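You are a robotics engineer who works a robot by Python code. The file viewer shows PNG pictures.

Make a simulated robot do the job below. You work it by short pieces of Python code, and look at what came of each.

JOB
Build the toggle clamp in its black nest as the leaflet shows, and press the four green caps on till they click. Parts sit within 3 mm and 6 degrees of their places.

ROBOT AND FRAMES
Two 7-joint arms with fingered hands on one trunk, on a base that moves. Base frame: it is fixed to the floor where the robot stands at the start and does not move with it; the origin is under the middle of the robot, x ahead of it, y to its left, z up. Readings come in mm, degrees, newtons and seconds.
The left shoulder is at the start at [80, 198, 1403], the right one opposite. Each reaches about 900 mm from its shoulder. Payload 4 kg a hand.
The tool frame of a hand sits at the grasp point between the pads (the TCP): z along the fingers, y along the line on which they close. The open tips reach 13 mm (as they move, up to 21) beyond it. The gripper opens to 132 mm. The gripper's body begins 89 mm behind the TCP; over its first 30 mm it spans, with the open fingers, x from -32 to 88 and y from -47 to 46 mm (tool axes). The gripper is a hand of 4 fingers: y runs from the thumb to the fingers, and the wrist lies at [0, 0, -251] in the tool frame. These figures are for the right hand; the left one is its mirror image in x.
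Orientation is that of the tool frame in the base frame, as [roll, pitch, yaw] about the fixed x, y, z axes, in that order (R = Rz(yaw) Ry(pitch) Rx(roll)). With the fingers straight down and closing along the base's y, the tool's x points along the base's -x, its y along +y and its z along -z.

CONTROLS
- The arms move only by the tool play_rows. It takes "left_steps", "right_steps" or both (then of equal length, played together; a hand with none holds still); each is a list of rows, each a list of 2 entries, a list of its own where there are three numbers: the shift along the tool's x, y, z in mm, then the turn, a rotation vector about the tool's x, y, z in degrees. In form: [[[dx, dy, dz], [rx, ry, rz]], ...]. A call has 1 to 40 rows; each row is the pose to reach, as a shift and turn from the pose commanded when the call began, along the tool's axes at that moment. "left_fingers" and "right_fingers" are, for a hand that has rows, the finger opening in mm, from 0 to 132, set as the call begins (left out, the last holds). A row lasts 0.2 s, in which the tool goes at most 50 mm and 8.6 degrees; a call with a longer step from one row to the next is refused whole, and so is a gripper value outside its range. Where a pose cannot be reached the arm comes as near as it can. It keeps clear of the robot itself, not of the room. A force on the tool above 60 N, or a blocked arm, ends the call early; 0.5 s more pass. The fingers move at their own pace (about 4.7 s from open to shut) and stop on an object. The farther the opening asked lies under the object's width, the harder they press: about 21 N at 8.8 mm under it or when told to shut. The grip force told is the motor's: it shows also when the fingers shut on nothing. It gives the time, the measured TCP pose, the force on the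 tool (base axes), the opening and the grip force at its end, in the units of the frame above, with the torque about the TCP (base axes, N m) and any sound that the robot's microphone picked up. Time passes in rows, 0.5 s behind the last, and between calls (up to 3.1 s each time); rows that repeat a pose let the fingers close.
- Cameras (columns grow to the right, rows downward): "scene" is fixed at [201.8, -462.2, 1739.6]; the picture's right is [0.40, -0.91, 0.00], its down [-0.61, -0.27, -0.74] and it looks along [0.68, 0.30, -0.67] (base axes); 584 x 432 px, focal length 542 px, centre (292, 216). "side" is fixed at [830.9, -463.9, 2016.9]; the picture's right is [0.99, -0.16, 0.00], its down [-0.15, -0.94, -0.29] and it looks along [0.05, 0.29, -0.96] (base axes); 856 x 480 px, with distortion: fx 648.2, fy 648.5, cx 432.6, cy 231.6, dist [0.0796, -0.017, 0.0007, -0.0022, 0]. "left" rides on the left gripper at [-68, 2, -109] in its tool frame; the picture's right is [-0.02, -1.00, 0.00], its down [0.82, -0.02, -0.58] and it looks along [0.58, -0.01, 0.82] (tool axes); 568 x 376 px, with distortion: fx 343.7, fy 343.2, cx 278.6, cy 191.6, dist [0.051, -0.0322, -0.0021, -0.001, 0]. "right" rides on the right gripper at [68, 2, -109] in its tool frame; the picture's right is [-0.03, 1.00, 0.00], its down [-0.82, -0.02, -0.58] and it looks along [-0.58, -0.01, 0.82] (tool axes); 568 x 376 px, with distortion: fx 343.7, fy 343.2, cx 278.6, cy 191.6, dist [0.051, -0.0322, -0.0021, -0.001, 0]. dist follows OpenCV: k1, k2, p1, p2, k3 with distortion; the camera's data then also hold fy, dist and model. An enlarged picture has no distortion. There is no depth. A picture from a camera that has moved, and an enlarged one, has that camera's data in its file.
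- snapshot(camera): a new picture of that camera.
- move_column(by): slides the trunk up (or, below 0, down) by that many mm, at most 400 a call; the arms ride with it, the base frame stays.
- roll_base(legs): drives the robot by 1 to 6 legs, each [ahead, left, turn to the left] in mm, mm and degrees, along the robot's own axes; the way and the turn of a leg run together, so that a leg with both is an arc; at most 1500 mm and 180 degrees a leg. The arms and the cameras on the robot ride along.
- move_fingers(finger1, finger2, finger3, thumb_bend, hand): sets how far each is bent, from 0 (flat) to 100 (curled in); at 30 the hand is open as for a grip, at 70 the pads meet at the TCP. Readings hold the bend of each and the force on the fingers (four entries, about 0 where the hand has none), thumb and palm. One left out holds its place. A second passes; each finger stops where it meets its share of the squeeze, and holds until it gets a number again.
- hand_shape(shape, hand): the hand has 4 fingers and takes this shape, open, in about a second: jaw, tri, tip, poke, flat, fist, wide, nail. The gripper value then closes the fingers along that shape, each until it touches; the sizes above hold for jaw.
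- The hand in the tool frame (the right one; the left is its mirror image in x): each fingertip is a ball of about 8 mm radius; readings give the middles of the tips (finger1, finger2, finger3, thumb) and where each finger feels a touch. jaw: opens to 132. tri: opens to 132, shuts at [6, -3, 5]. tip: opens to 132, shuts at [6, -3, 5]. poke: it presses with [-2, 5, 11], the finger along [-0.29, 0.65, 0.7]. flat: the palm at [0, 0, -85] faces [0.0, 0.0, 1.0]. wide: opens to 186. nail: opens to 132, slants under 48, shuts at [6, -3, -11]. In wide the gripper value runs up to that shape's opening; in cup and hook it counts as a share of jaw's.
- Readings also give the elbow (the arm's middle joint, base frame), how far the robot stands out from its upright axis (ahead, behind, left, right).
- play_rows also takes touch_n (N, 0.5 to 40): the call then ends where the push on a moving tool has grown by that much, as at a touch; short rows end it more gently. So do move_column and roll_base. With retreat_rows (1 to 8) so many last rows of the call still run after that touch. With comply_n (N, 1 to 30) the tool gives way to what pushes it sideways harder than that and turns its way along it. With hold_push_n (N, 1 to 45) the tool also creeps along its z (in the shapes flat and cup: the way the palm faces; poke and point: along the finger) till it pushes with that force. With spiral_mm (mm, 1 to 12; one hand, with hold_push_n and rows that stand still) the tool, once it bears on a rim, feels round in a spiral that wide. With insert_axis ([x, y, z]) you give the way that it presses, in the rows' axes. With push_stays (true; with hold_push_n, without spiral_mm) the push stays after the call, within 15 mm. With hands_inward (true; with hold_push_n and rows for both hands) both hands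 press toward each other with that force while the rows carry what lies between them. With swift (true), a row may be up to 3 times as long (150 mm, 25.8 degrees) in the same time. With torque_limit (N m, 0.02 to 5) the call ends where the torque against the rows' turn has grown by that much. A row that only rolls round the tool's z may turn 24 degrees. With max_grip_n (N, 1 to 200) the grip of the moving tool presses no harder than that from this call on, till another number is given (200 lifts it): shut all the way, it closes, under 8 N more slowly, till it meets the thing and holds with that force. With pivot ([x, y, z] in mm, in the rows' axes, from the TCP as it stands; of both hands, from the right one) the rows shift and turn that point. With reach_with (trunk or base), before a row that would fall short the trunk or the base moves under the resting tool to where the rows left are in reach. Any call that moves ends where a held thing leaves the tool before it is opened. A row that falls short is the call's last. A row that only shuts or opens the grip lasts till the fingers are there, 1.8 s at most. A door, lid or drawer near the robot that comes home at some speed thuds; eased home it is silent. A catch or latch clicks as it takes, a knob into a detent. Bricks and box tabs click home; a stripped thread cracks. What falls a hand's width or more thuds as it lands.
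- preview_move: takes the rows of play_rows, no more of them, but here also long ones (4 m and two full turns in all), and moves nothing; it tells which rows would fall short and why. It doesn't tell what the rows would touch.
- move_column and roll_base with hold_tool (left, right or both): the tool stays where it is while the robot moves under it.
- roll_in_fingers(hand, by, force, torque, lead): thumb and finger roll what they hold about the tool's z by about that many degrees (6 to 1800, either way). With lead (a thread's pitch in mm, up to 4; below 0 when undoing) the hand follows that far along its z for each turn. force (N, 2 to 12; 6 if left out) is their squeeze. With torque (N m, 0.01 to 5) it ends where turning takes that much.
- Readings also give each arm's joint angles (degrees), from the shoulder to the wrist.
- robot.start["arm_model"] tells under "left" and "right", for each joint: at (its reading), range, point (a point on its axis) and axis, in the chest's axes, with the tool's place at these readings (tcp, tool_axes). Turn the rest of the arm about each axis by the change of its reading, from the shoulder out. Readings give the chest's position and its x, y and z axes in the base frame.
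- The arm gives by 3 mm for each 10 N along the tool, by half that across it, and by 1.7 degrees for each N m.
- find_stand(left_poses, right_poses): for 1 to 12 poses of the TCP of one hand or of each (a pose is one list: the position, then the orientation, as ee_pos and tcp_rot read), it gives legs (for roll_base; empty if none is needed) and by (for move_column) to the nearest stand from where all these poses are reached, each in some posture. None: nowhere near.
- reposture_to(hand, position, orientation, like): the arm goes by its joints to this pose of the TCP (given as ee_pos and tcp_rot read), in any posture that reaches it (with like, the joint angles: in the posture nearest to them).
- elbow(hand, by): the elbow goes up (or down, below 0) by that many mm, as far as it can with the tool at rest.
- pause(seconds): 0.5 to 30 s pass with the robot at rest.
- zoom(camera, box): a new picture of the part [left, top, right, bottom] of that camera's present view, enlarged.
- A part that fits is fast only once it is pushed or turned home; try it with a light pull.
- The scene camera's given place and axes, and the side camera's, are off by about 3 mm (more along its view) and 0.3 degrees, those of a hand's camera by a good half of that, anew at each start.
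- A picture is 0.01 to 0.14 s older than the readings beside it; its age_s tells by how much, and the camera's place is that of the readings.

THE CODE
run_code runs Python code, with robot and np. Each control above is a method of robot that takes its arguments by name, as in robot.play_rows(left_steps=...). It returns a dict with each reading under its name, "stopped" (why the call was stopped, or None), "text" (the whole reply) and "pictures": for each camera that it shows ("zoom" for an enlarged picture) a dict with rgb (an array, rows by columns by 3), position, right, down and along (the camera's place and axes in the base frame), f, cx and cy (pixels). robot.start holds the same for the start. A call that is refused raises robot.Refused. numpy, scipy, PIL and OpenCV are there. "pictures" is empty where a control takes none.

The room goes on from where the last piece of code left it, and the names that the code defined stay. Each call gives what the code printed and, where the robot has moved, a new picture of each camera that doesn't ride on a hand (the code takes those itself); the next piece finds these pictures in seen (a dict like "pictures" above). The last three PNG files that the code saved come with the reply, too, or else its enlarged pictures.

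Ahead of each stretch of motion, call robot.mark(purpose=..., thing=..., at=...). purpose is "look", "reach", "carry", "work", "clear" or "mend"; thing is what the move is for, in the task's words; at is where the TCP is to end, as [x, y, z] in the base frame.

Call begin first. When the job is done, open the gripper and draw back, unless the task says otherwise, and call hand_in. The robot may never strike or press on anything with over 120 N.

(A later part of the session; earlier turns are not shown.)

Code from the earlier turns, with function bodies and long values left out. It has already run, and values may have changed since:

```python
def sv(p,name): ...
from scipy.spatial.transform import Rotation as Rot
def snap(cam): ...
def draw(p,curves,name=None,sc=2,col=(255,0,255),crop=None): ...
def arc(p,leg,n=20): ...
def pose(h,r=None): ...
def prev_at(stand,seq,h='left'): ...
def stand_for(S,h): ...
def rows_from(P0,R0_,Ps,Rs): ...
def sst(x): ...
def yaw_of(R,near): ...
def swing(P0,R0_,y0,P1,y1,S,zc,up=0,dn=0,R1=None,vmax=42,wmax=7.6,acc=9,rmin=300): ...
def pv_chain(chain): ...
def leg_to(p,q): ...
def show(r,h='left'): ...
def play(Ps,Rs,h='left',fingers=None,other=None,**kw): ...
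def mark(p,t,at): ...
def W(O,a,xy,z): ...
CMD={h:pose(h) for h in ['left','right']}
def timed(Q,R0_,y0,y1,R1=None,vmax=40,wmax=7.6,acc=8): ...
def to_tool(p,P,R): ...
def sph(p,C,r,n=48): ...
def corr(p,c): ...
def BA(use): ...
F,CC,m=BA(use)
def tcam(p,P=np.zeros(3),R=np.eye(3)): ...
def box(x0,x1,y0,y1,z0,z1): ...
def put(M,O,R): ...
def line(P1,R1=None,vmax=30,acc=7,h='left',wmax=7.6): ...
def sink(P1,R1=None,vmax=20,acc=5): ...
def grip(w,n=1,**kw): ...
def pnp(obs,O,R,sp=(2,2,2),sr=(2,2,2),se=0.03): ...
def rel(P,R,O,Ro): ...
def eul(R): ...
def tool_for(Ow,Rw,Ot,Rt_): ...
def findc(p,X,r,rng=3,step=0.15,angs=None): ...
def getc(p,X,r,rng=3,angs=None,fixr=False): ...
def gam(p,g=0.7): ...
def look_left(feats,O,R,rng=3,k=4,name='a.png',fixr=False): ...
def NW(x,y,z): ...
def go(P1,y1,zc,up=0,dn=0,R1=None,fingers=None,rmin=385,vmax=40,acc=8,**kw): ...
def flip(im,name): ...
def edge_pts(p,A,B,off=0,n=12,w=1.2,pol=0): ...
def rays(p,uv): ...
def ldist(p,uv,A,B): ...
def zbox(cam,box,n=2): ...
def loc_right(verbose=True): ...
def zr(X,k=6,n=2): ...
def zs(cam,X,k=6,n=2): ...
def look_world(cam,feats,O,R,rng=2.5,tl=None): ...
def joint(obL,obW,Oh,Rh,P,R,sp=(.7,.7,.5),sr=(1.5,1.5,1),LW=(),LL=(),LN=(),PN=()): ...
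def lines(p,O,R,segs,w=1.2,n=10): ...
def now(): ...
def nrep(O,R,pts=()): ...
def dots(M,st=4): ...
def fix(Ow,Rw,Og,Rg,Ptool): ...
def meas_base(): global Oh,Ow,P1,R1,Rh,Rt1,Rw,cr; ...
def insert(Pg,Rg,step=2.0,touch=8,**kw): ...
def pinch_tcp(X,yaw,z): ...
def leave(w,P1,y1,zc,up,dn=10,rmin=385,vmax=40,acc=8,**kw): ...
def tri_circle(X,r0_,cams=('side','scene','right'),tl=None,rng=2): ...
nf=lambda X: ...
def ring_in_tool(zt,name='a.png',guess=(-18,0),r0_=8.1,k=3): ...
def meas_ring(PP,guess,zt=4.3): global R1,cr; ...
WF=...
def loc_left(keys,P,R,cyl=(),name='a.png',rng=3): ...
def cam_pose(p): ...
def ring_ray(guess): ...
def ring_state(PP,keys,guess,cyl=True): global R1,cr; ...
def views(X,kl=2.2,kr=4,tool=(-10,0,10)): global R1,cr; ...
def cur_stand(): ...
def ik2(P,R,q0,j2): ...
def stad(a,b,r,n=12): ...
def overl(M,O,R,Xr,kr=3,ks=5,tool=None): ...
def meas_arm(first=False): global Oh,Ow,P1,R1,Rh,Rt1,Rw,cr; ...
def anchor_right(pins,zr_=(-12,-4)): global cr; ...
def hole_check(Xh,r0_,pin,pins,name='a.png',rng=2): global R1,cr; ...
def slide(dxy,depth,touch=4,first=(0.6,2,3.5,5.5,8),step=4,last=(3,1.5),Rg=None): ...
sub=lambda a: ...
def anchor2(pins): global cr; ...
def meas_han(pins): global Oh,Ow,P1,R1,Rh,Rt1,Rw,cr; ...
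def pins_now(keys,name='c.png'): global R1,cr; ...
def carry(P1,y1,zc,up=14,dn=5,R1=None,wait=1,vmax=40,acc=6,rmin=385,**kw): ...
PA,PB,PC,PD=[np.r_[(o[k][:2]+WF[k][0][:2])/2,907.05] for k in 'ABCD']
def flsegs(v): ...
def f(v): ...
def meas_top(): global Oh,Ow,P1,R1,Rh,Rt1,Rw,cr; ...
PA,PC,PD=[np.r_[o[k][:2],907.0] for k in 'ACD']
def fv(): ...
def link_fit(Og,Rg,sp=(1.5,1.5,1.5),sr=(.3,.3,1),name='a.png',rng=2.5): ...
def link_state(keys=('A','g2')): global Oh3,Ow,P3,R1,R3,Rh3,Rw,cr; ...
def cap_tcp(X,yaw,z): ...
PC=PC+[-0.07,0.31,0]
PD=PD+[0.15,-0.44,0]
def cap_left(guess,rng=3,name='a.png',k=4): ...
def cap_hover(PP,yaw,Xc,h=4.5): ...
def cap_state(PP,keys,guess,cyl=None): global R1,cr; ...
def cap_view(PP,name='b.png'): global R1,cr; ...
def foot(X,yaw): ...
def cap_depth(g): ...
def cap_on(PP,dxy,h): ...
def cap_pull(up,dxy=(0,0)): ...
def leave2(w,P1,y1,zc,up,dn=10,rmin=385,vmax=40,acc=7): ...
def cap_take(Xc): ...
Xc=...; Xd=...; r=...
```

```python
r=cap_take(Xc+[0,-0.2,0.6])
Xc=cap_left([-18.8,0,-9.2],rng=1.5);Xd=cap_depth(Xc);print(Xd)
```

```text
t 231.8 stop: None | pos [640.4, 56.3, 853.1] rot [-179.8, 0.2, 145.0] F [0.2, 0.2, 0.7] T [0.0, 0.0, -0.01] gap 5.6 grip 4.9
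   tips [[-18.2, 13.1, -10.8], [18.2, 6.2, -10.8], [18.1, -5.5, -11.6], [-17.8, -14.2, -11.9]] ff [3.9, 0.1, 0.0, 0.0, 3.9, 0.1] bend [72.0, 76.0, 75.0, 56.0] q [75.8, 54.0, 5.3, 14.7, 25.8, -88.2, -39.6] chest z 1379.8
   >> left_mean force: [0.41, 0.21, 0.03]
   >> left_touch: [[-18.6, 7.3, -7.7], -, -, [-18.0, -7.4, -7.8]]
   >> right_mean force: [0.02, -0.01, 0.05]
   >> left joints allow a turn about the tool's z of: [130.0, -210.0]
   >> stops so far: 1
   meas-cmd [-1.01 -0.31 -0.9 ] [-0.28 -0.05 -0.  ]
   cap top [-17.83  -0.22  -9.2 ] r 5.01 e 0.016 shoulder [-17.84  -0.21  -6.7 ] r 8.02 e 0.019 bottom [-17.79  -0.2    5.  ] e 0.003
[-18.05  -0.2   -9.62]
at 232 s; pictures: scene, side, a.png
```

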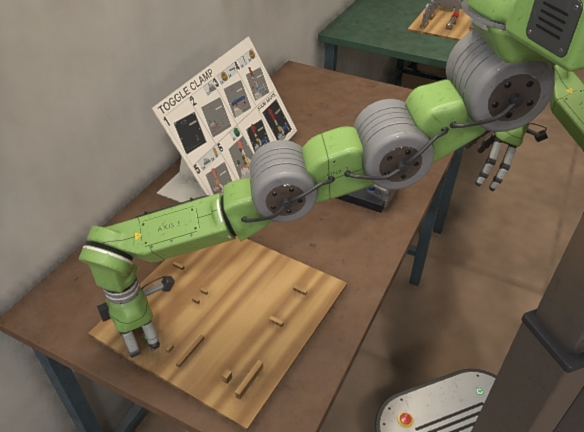

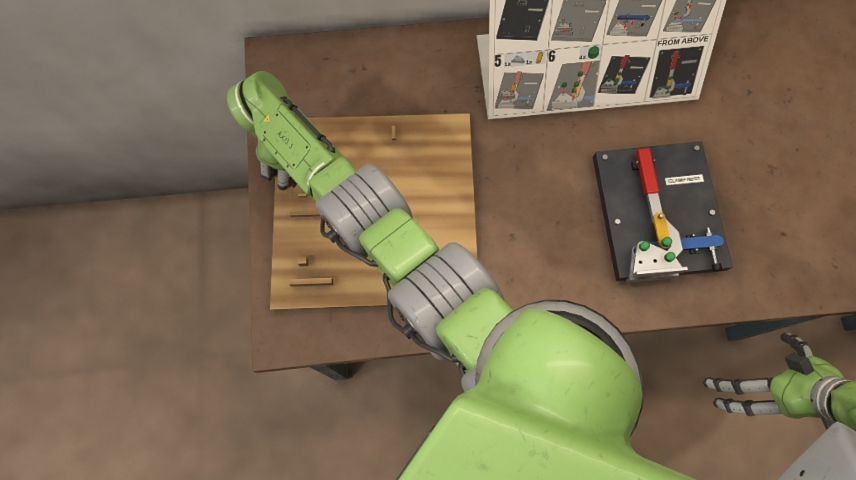

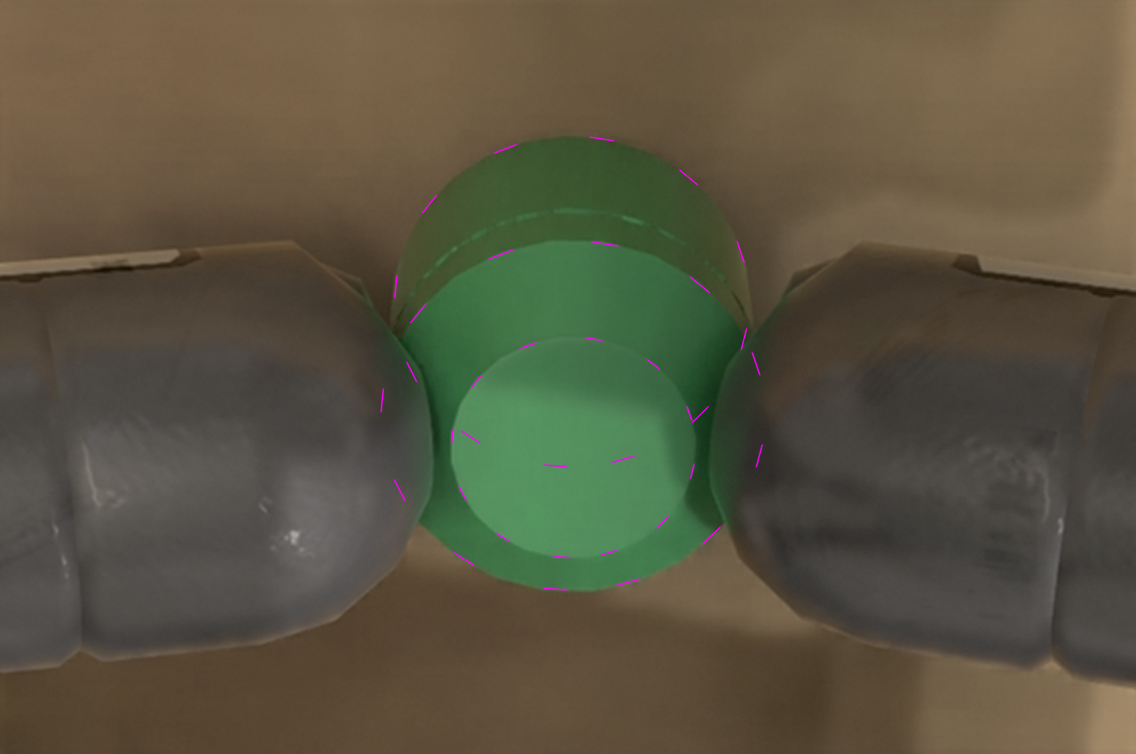

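```python
WF['Cs']=(PC+[0.03,-0.08,3.0],8.0)
mark('carry','green cap',cap_tcp(PD,60,904.5))
Xc=np.array([-18.2,-0.3,-8.2])
r=carry(cap_hover(PD,60,Xc,h=5)+[1.1,0,0],60,937,up=16,dn=7,wait=0)
Xc=cap_left(Xc,rng=1.2);Xd=cap_depth(Xc);print(Xd)
Xb,Rw,Xc=cap_state(PD,['g2'],0.6*Xd+0.4*Xc)
sv(gam(tcam(snap('left'))),'a.png')
```

```text
25 every row is in reach
t 237.7 stop: None | pos [1300.0, -148.0, 917.4] rot [-180.0, -0.2, 60.1] F [-0.2, -0.4, 0.0] T [0.03, 0.01, 0.03] gap 4.0 grip 5.7
   tips [[-18.1, 11.5, -10.8], [18.2, 6.2, -10.8], [18.1, -5.5, -11.6], [-19.0, -13.3, -11.2]] ff [6.2, 0.0, 0.0, 0.1, 5.1, 0.1] bend [72.0, 76.0, 75.0, 57.0] q [-5.6, -0.9, 60.6, 39.1, 41.9, -121.9, -27.1] chest z 1379.6
   >> left_touch: [[-17.0, 6.9, -4.4], -, -, [-18.2, -8.2, -3.6]]
   >> left joints allow a turn about the tool's z of: [150.0, -210.0]
   >> stops so far: 1
   meas-cmd [-1.01  0.02 -0.6 ] [ 0.17 -0.1   0.1 ]
   cap top [-18.19  -0.58  -8.2 ] r 4.98 e 0.052 shoulder [-18.33  -0.47  -5.7 ] r 7.86 e 0.052 bottom [-18.1    0.37   6.  ] e 0.019
[-17.59  -0.52  -6.73]
   cap top [-17.76  -0.6   -7.32] r 5.02 e 0.050 shoulder [-17.85  -0.51  -4.82] r 7.97 e 0.049 bottom [-17.78   0.37   6.88] e 0.021
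    g2 d [-0.73  0.59  0.  ] r 1.44 e 0.004
   left loc [ 0.57 -0.59  0.24 -0.01 -0.01  0.  ] cost 0.4
   right loc 6 [-1.29 -1.47 -0.17 -0.01  0.05  0.05] cost 9.3
   joint: part [ 0.09  0.39  0.01 -3.97 -0.02 -0.  ] tool [ 0.1  0.1  0.   0.  -0.   0. ] cost 6.7
   tcp [1300.01 -148.24  918.02] cmd [1301.01 -148.02  918.  ] | cap bottom - pin top [ 2.23 -0.16  4.05] axis [-0.06  0.03  1.  ]
at 238 s; pictures: scene, side, b.png, c.png, a.png
```

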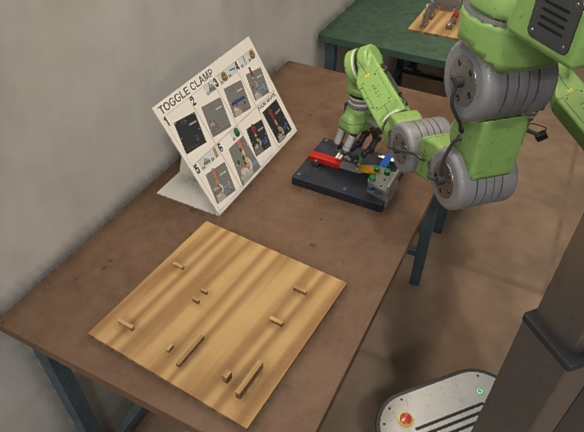

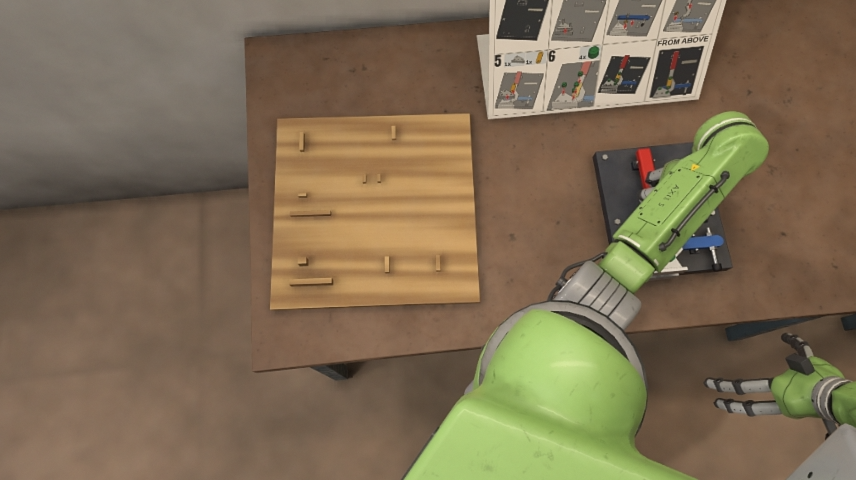

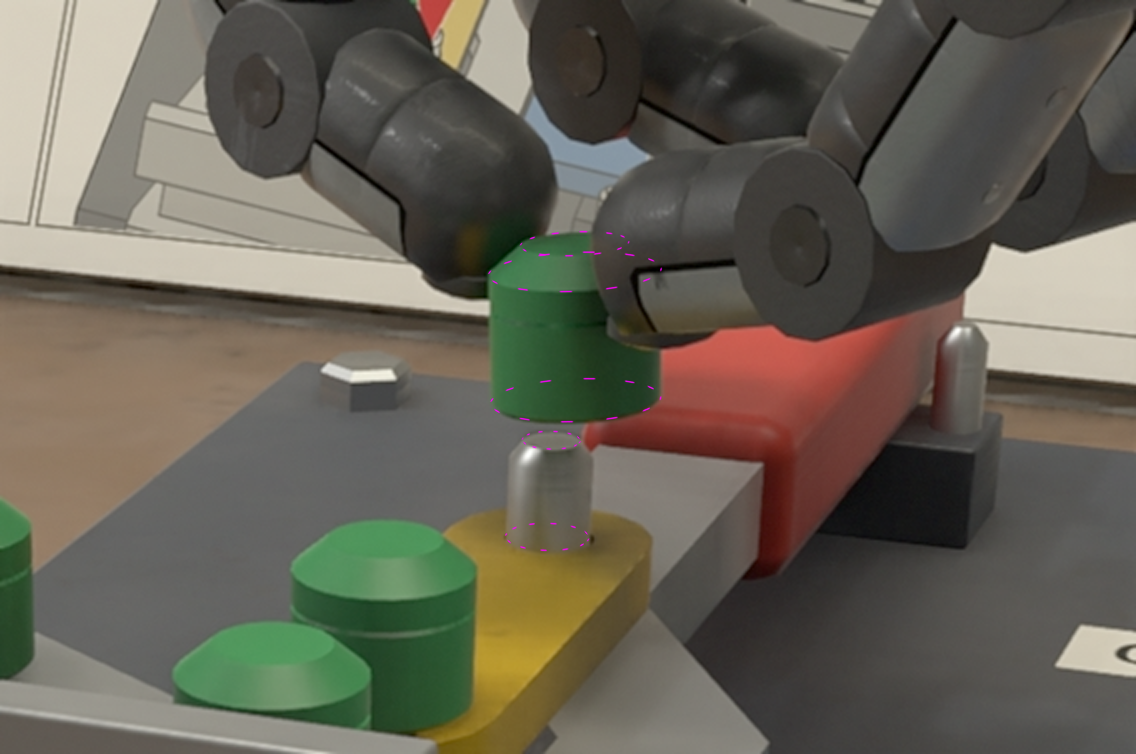

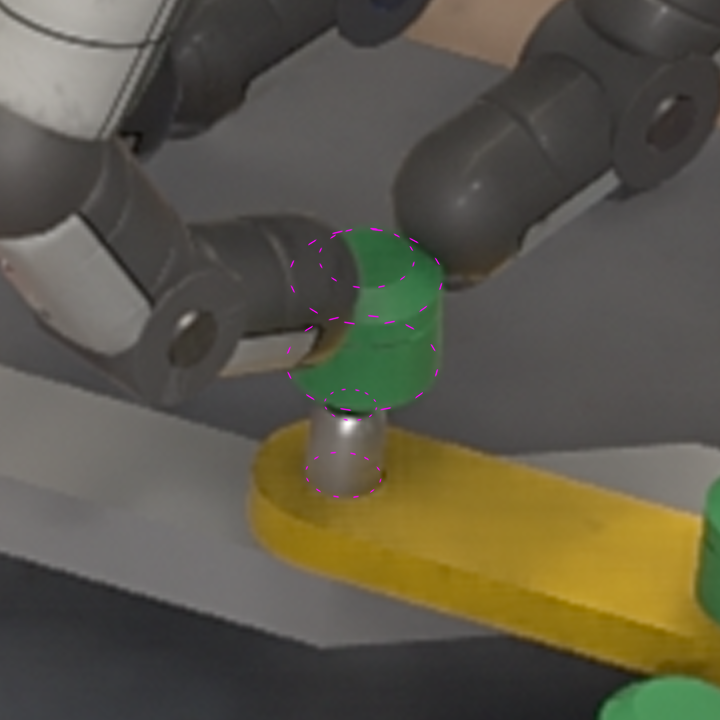

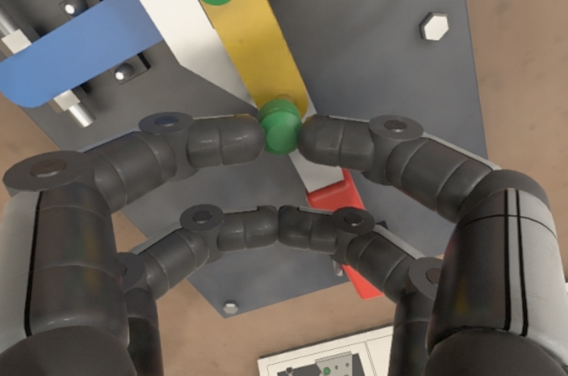

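```python
ax=Rw[:,2];v=np.cross(ax,[0,0,1.]);dR=Rot.from_rotvec(0.9*v).as_matrix()
Pt=np.array([1300.01,-148.24,918.02]);Pc,Rc=CMD['left']
Pg=Pc+(PD+[0,0,1.6]+dR@(Pt-Xb))-Pt;Rg=dR@Rc;print(Pg-Pc,eul(Rg))
rv=Rot.from_matrix(Rc.T@Rg).as_rotvec();us=[.3,.75,1]
r=play([Pc+u*(Pg-Pc) for u in us],[Rc@Rot.from_rotvec(u*rv).as_matrix() for u in us])
Xb,Rw,Xc=cap_state(PD,['g2'],Xc)
```

```text
[-1.85 -0.04 -2.49] [-176.44    0.17   60.01]
t 238.5 stop: None | pos [1299.1, -147.7, 916.3] rot [-176.9, 0.3, 60.1] F [0.4, -0.3, 0.5] T [-0.03, 0.02, -0.03] gap 4.0 grip 6.2
   tips [[-18.1, 11.5, -10.8], [18.2, 6.2, -10.8], [18.1, -5.5, -11.6], [-19.0, -13.3, -11.2]] ff [6.2, 0.0, 0.0, 0.0, 5.1, 0.0] bend [72.0, 76.0, 75.0, 57.0] q [-6.9, 0.7, 59.9, 37.4, 39.9, -123.2, -25.3] chest z 1379.6
   >> left_touch: [[-18.5, 7.8, -3.6], -, -, [-18.2, -8.1, -3.6]]
   >> left joints allow a turn about the tool's z of: [160.0, -200.0]
   >> stops so far: 1
   meas-cmd [-0.06  0.36  0.79] [-0.34 -0.33  0.1 ]
   cap top [-17.71  -0.6   -7.26] r 5.04 e 0.050 shoulder [-17.88  -0.5   -4.76] r 7.93 e 0.051 bottom [-17.77   0.39   6.94] e 0.023
    g2 d [-0.13  0.44  0.  ] r 1.43 e 0.003
   left loc [ 0.11 -0.43  0.03 -0.   -0.   -0.  ] cost 0.1
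   right loc 6 [-1.19 -1.21 -0.34 -0.01  0.07  0.06] cost 11.3
   joint: part [ 0.07  0.42 -0.04 -4.16 -0.17 -0.  ] tool [-0.28  0.03 -0.    0.    0.   -0.  ] cost 8.8
   tcp [1297.88 -148.38  916.6 ] cmd [1299.16 -148.06  915.51] | cap bottom - pin top [-0.24 -0.24  2.8 ] axis [-0.01  0.01  1.  ]
at 238 s; pictures: scene, side, a.png, b.png, c.png
```

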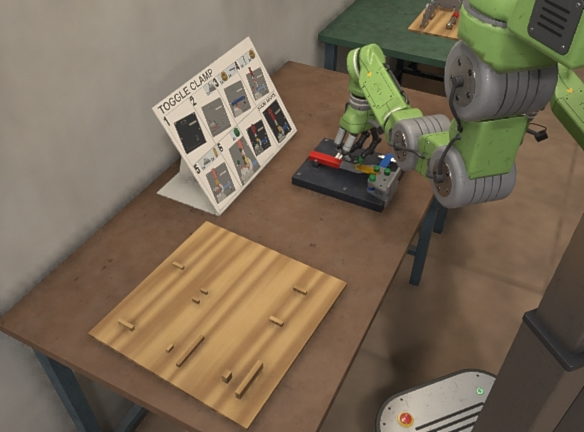

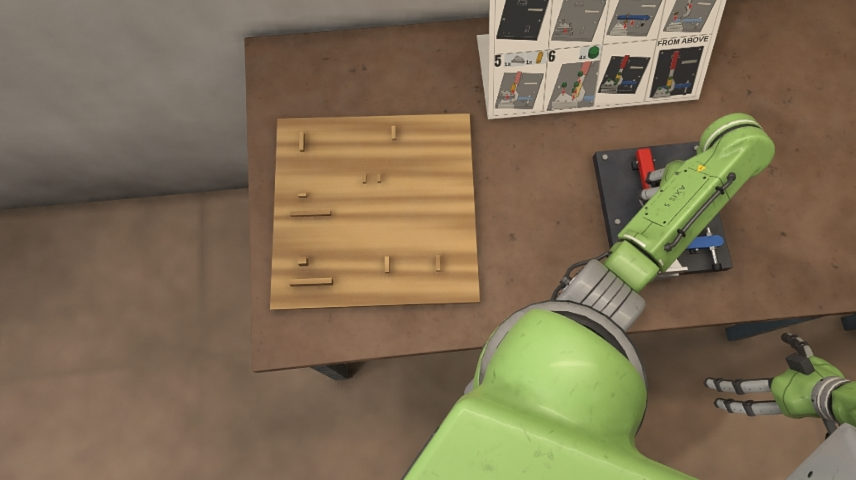

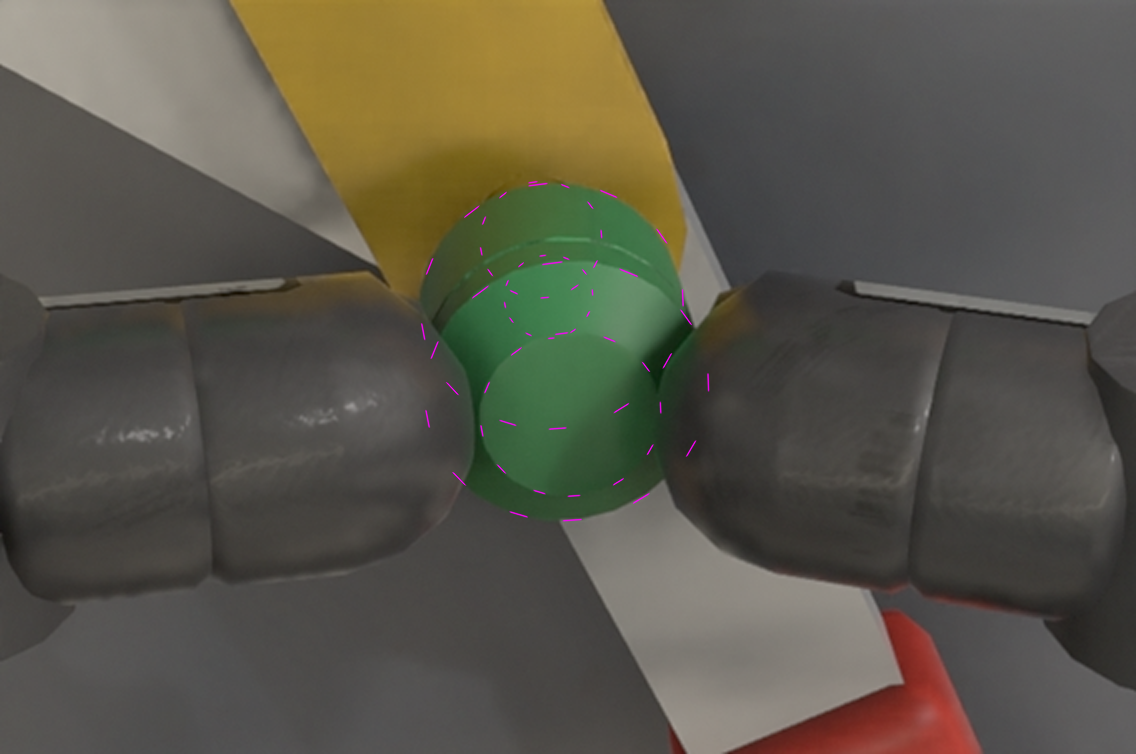

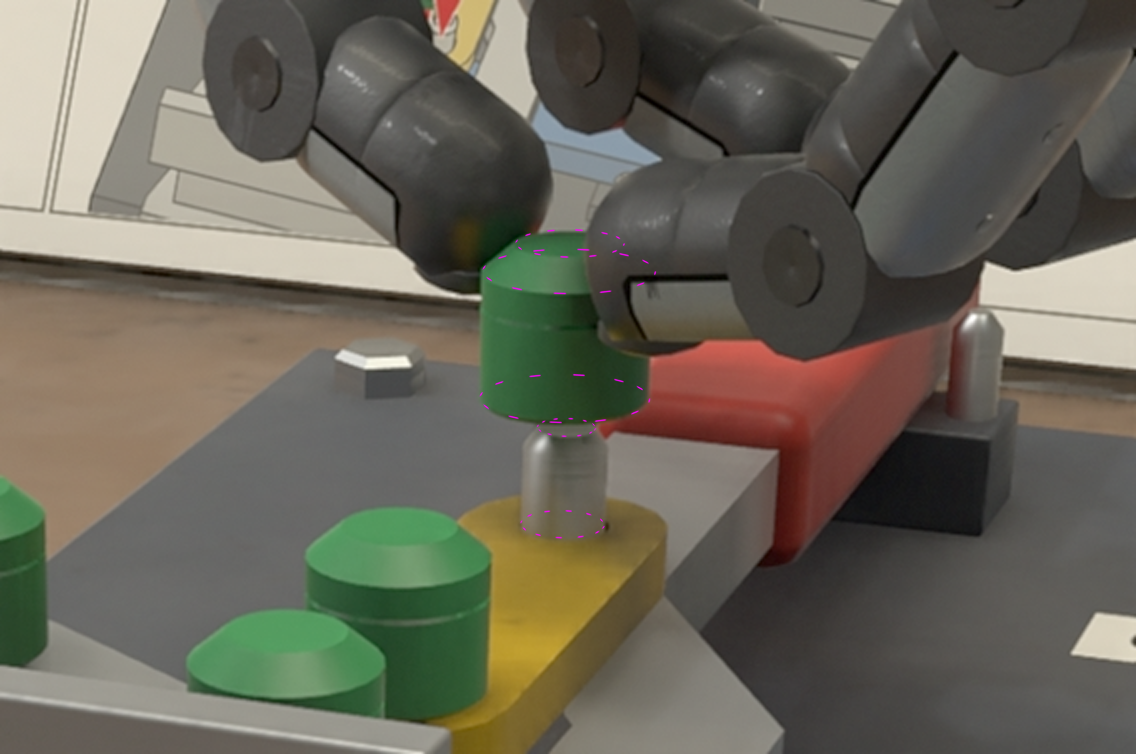

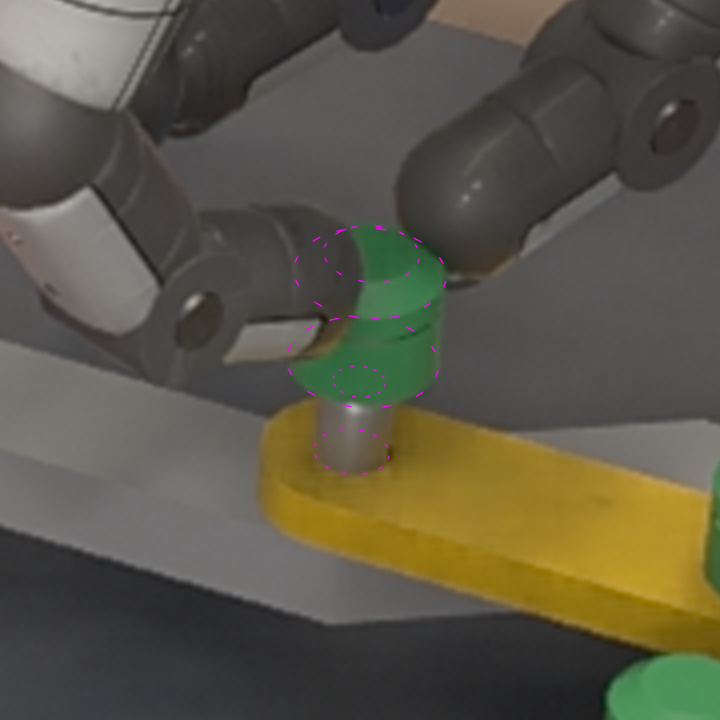

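```python
r=cap_on(PD,[0.2,0.1],2.2)
cap_view(PD);sv(gam(tcam(snap('left'))),'a.png')
```

```text
t 240.1 stop: None | pos [1299.6, -148.3, 905.4] rot [-176.4, 0.0, 60.0] F [0.5, -0.3, 1.0] T [-0.04, 0.04, -0.01] gap 4.0 grip 6.1
   tips [[-18.1, 11.5, -10.8], [18.2, 6.2, -10.8], [18.1, -5.5, -11.6], [-19.0, -13.3, -11.2]] ff [7.4, 0.0, 0.0, 0.0, 4.8, 0.0] bend [72.0, 76.0, 75.0, 57.0] q [-7.2, 1.1, 58.2, 37.5, 38.3, -121.3, -26.2] chest z 1379.7
   >> left_touch: [[-18.4, 6.6, -4.3], -, -, [-17.2, -7.8, -3.9]]
   >> left joints allow a turn about the tool's z of: [150.0, -200.0]
   >> stops so far: 1
   meas-cmd [ 0.24 -0.34  0.79] [ 0.17 -0.05 -0.01]
t 241.8 stop: None | pos [1297.7, -149.0, 902.9] rot [-176.4, 0.0, 59.9] F [-1.1, -3.1, 10.2] T [-0.14, 0.05, 0.0] gap 3.9 grip 12.6
   tips [[-18.5, 13.1, -10.9], [18.0, 5.1, -11.7], [18.1, -5.5, -11.6], [-18.4, -13.5, -10.8]] ff [14.5, 0.0, 0.0, 0.0, 15.0, 0.0] bend [72.0, 76.0, 76.0, 57.0] q [-7.1, 1.6, 57.5, 37.2, 38.0, -120.7, -26.6] chest z 1380.6
   >> left_touch: [[-16.2, 8.4, -4.7], -, -, [-17.5, -8.2, -4.2]]
   >> left joints allow a turn about the tool's z of: [150.0, -200.0]
   >> heard: snap
   >> stops so far: 1
   meas-cmd [-1.66 -1.04  5.29] [ 0.17 -0.05 -0.11]
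at 242 s; pictures: scene, side, b.png, c.png, a.png
```

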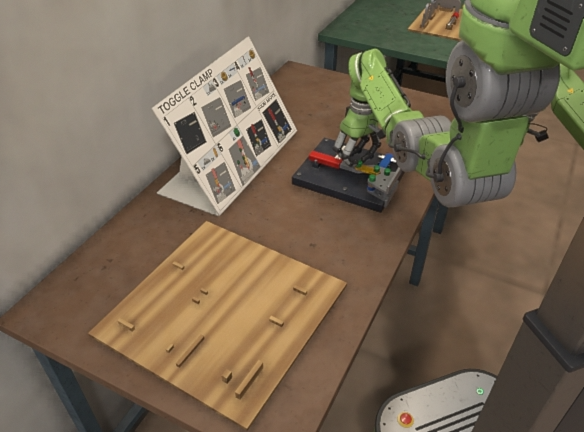

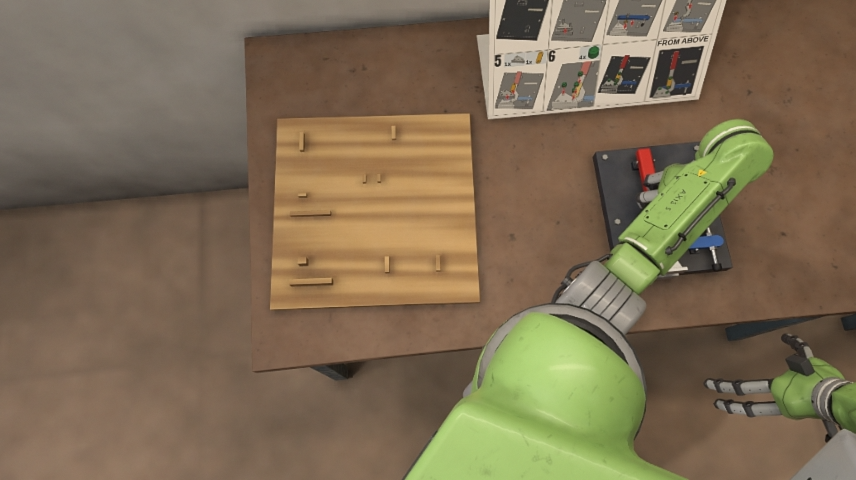

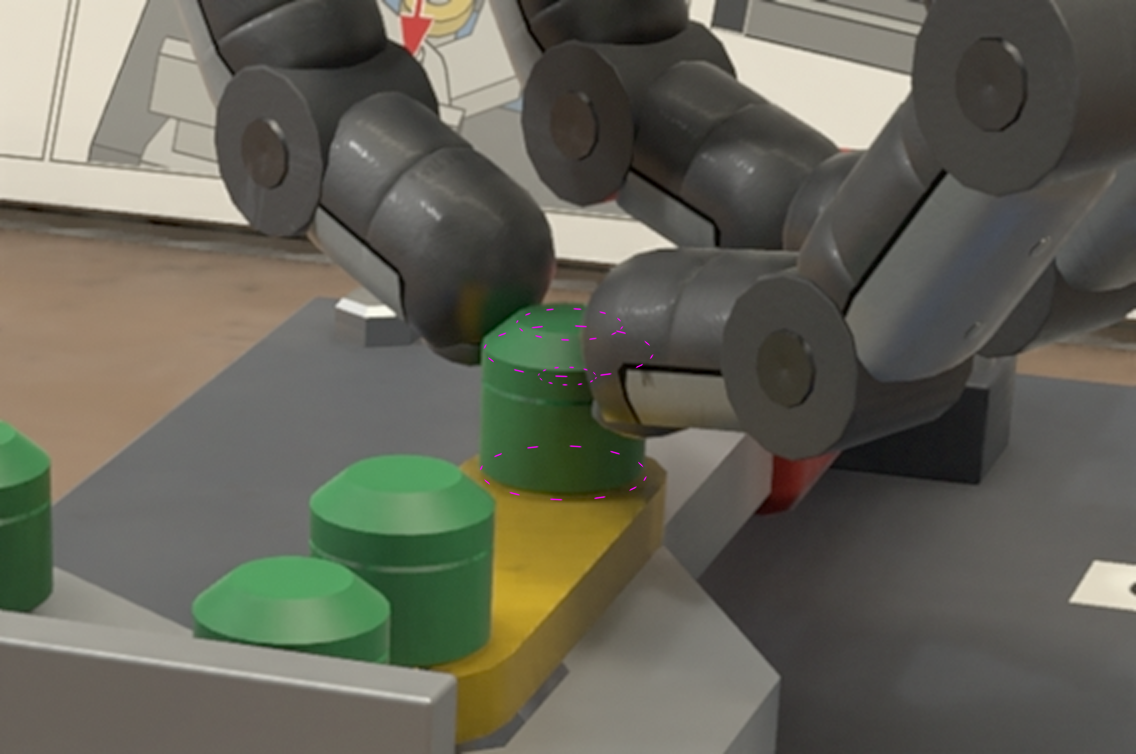

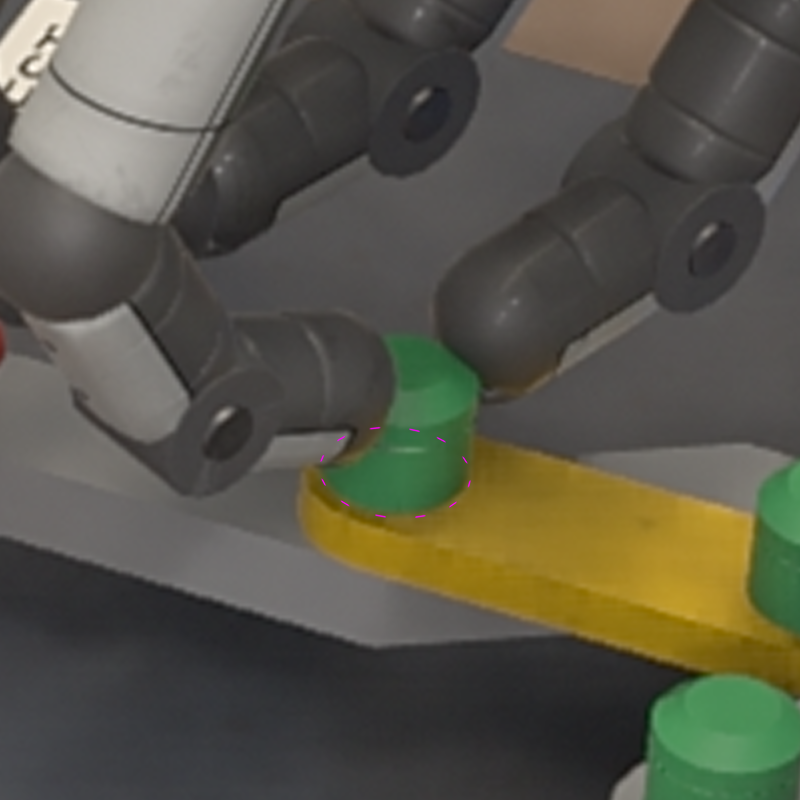

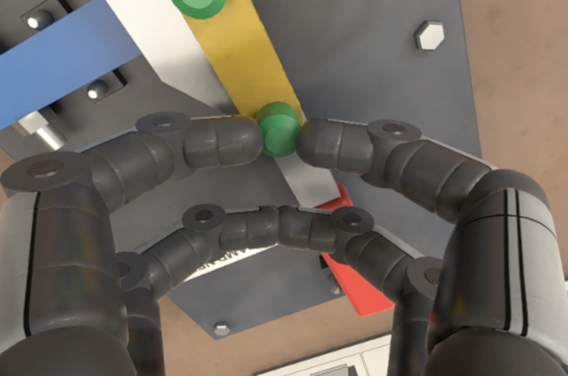

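```python
r=cap_pull(7.6,(-0.1,-0.3));cap_view(PD,'a.png')
if r['left_mean force'][2]<-0.6:
    Pe=np.array([1110,-85,1010.]);mark('clear','toggle clamp',Pe)
    r=leave(40,Pe,70,None,up=35,dn=0,acc=7,rmin=385)
    R1,cr=loc_right();flip(gam(zr(np.array([1290,-205,885.]),k=2.2))['rgb'].astype('uint8'),'b.png')
    draw(gam(zs('side',np.array([1295,-160,890.]),k=3.3,n=2)),[],'c.png')
    for nm,X in(('A',PA),('B',PB),('C',PC),('D',PD)):
        q=zs('side',X,n=3);print(nm,getc(q,X+[0,0,5.5],5,rng=1)[0]-X)
```

```text
t 243.3 stop: None | pos [1298.5, -147.6, 904.8] rot [-176.4, 0.0, 60.0] F [0.7, -0.6, -1.4] T [0.0, -0.01, -0.01] gap 2.4 grip 11.3
   tips [[-17.8, 13.0, -10.3], [18.0, 5.1, -11.7], [18.1, -5.5, -11.6], [-18.4, -12.8, -10.1]] ff [12.7, 0.1, 0.0, 0.0, 10.4, 0.1] bend [72.0, 76.0, 76.0, 57.0] q [-7.2, 0.9, 58.3, 37.5, 38.2, -121.2, -26.2] chest z 1379.9
   >> left_mean force: [-0.09, 0.59, 0.2]
   >> left_touch: [[-16.3, 8.2, -3.2], -, -, [-16.3, -8.1, -3.6]]
   >> right_mean force: [0.2, -0.16, 0.17]
   >> left joints allow a turn about the tool's z of: [150.0, -200.0]
   >> stops so far: 1
   meas-cmd [-0.76  0.66 -0.41] [ 0.17 -0.05 -0.01]
at 243 s; pictures: scene, side, a.png, c.png
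```

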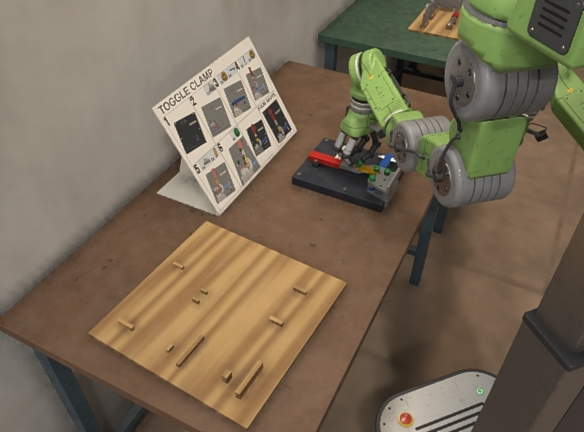

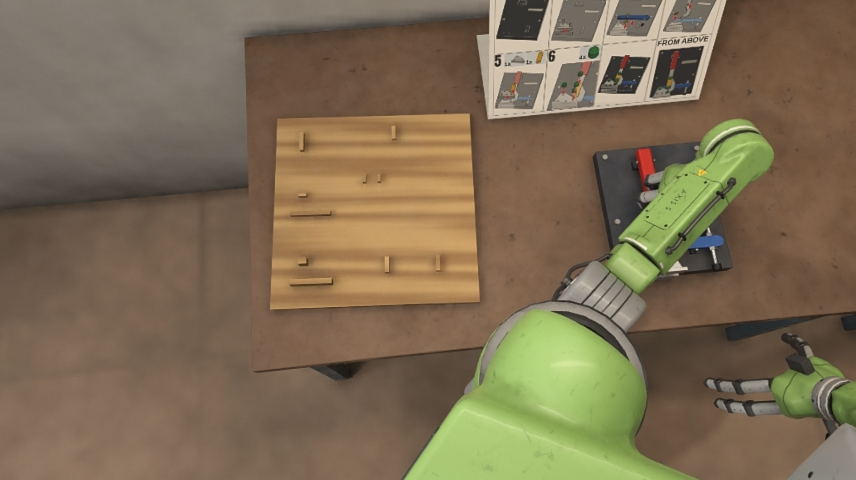

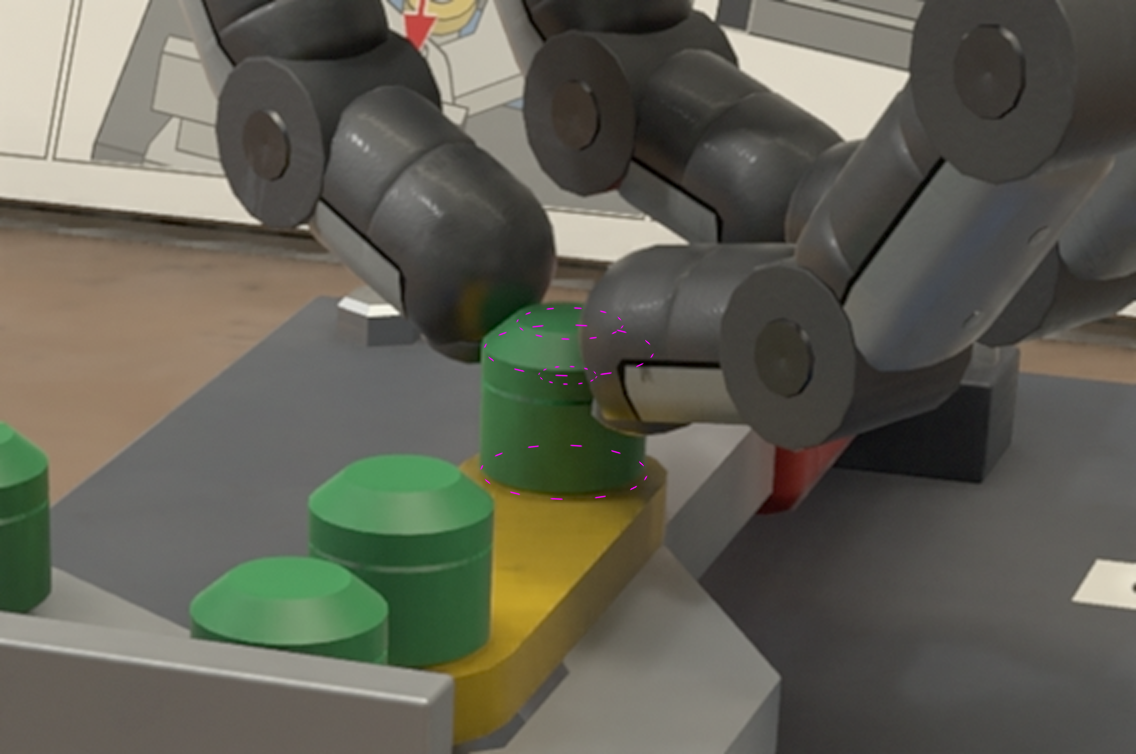

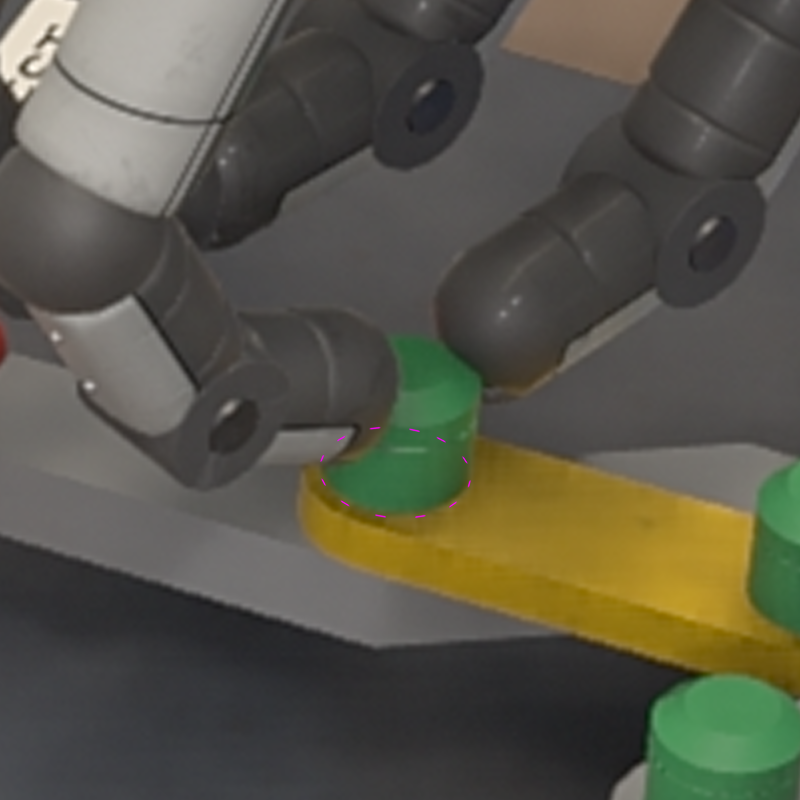

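```python
Pc,Rc=CMD['left'];r=play([Pc+[0,0,1.4]]*4,[Rc]*4);cap_view(PD,'a.png')
def finish():
    global R1,cr
    Pe=np.array([1110,-85,1010.]);mark('clear','toggle clamp',Pe)
    r=leave(40,Pe,70,None,up=35,dn=0,acc=7,rmin=385)
    R1,cr=loc_right();flip(draw(gam(zr(np.array([1290,-205,885.]),k=2.2)),[]),'b.png')
    draw(gam(zs('side',np.array([1295,-160,890.]),k=3.3,n=2)),[],'c.png')
    for nm,X in(('A',PA),('B',PB),('C',PC),('D',PD)):
        q=zs('side',X,n=3);print(nm,getc(q,X+[0,0,5.5],5,rng=1)[0]-X)
if r['left_mean force'][2]<-0.6: finish()
```

```text
t 244.6 stop: None | pos [1298.4, -147.4, 905.3] rot [-176.4, -0.1, 60.0] F [0.2, -0.5, -3.0] T [0.04, -0.04, 0.01] gap 2.1 grip 11.5
   tips [[-17.8, 13.0, -10.3], [18.0, 5.1, -11.7], [18.1, -5.5, -11.6], [-18.0, -11.9, -10.3]] ff [12.8, 0.0, 0.1, 0.0, 9.4, 0.0] bend [72.0, 76.0, 76.0, 58.0] q [-7.2, 0.7, 58.4, 37.6, 38.2, -121.2, -26.2] chest z 1379.9
   >> left_mean force: [0.56, -0.49, -2.54]
   >> left_touch: [[-15.5, 7.6, -3.5], -, -, [-17.2, -8.7, -3.5]]
   >> right_mean force: [-0.04, 0.2, -0.18]
   >> left joints allow a turn about the tool's z of: [150.0, -200.0]
   >> stops so far: 1
   meas-cmd [-0.86  0.86 -1.31] [ 0.26 -0.1  -0.01]
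13 every row is in reach
t 249.1 stop: None | pos [1109.4, -84.3, 1010.5] rot [-179.9, -0.1, 69.7] F [0.1, 0.1, 0.6] T [-0.02, -0.01, 0.01] gap 39.9 grip 0.1
   tips [[-18.3, 27.9, -12.0], [18.2, 28.2, -10.9], [17.3, -28.1, -11.2], [-18.1, -28.0, -11.6]] ff [0.1, 0.0, 0.0, 0.0, 0.0, 0.0] bend [62.0, 62.0, 62.0, 46.0] q [19.6, -23.7, 88.7, 45.6, 56.3, -143.2, -28.2] chest z 1380.0
   >> left joints allow a turn about the tool's z of: [160.0, -200.0]
   >> stops so far: 1
   meas-cmd [-0.6  0.7  0.5] [ 0.13  0.06 -0.3 ]
   right loc 6 [-0.91 -1.84 -0.51 -0.03  0.19 -0.08] cost 6.9
A [ 0.01 -0.04  5.5 ]
B [-0.   -0.02  5.5 ]
C [ 0.03 -0.07  5.5 ]
D [ 0.01 -0.01  5.5 ]
at 249 s; pictures: scene, side, a.png, b.png, c.png
```

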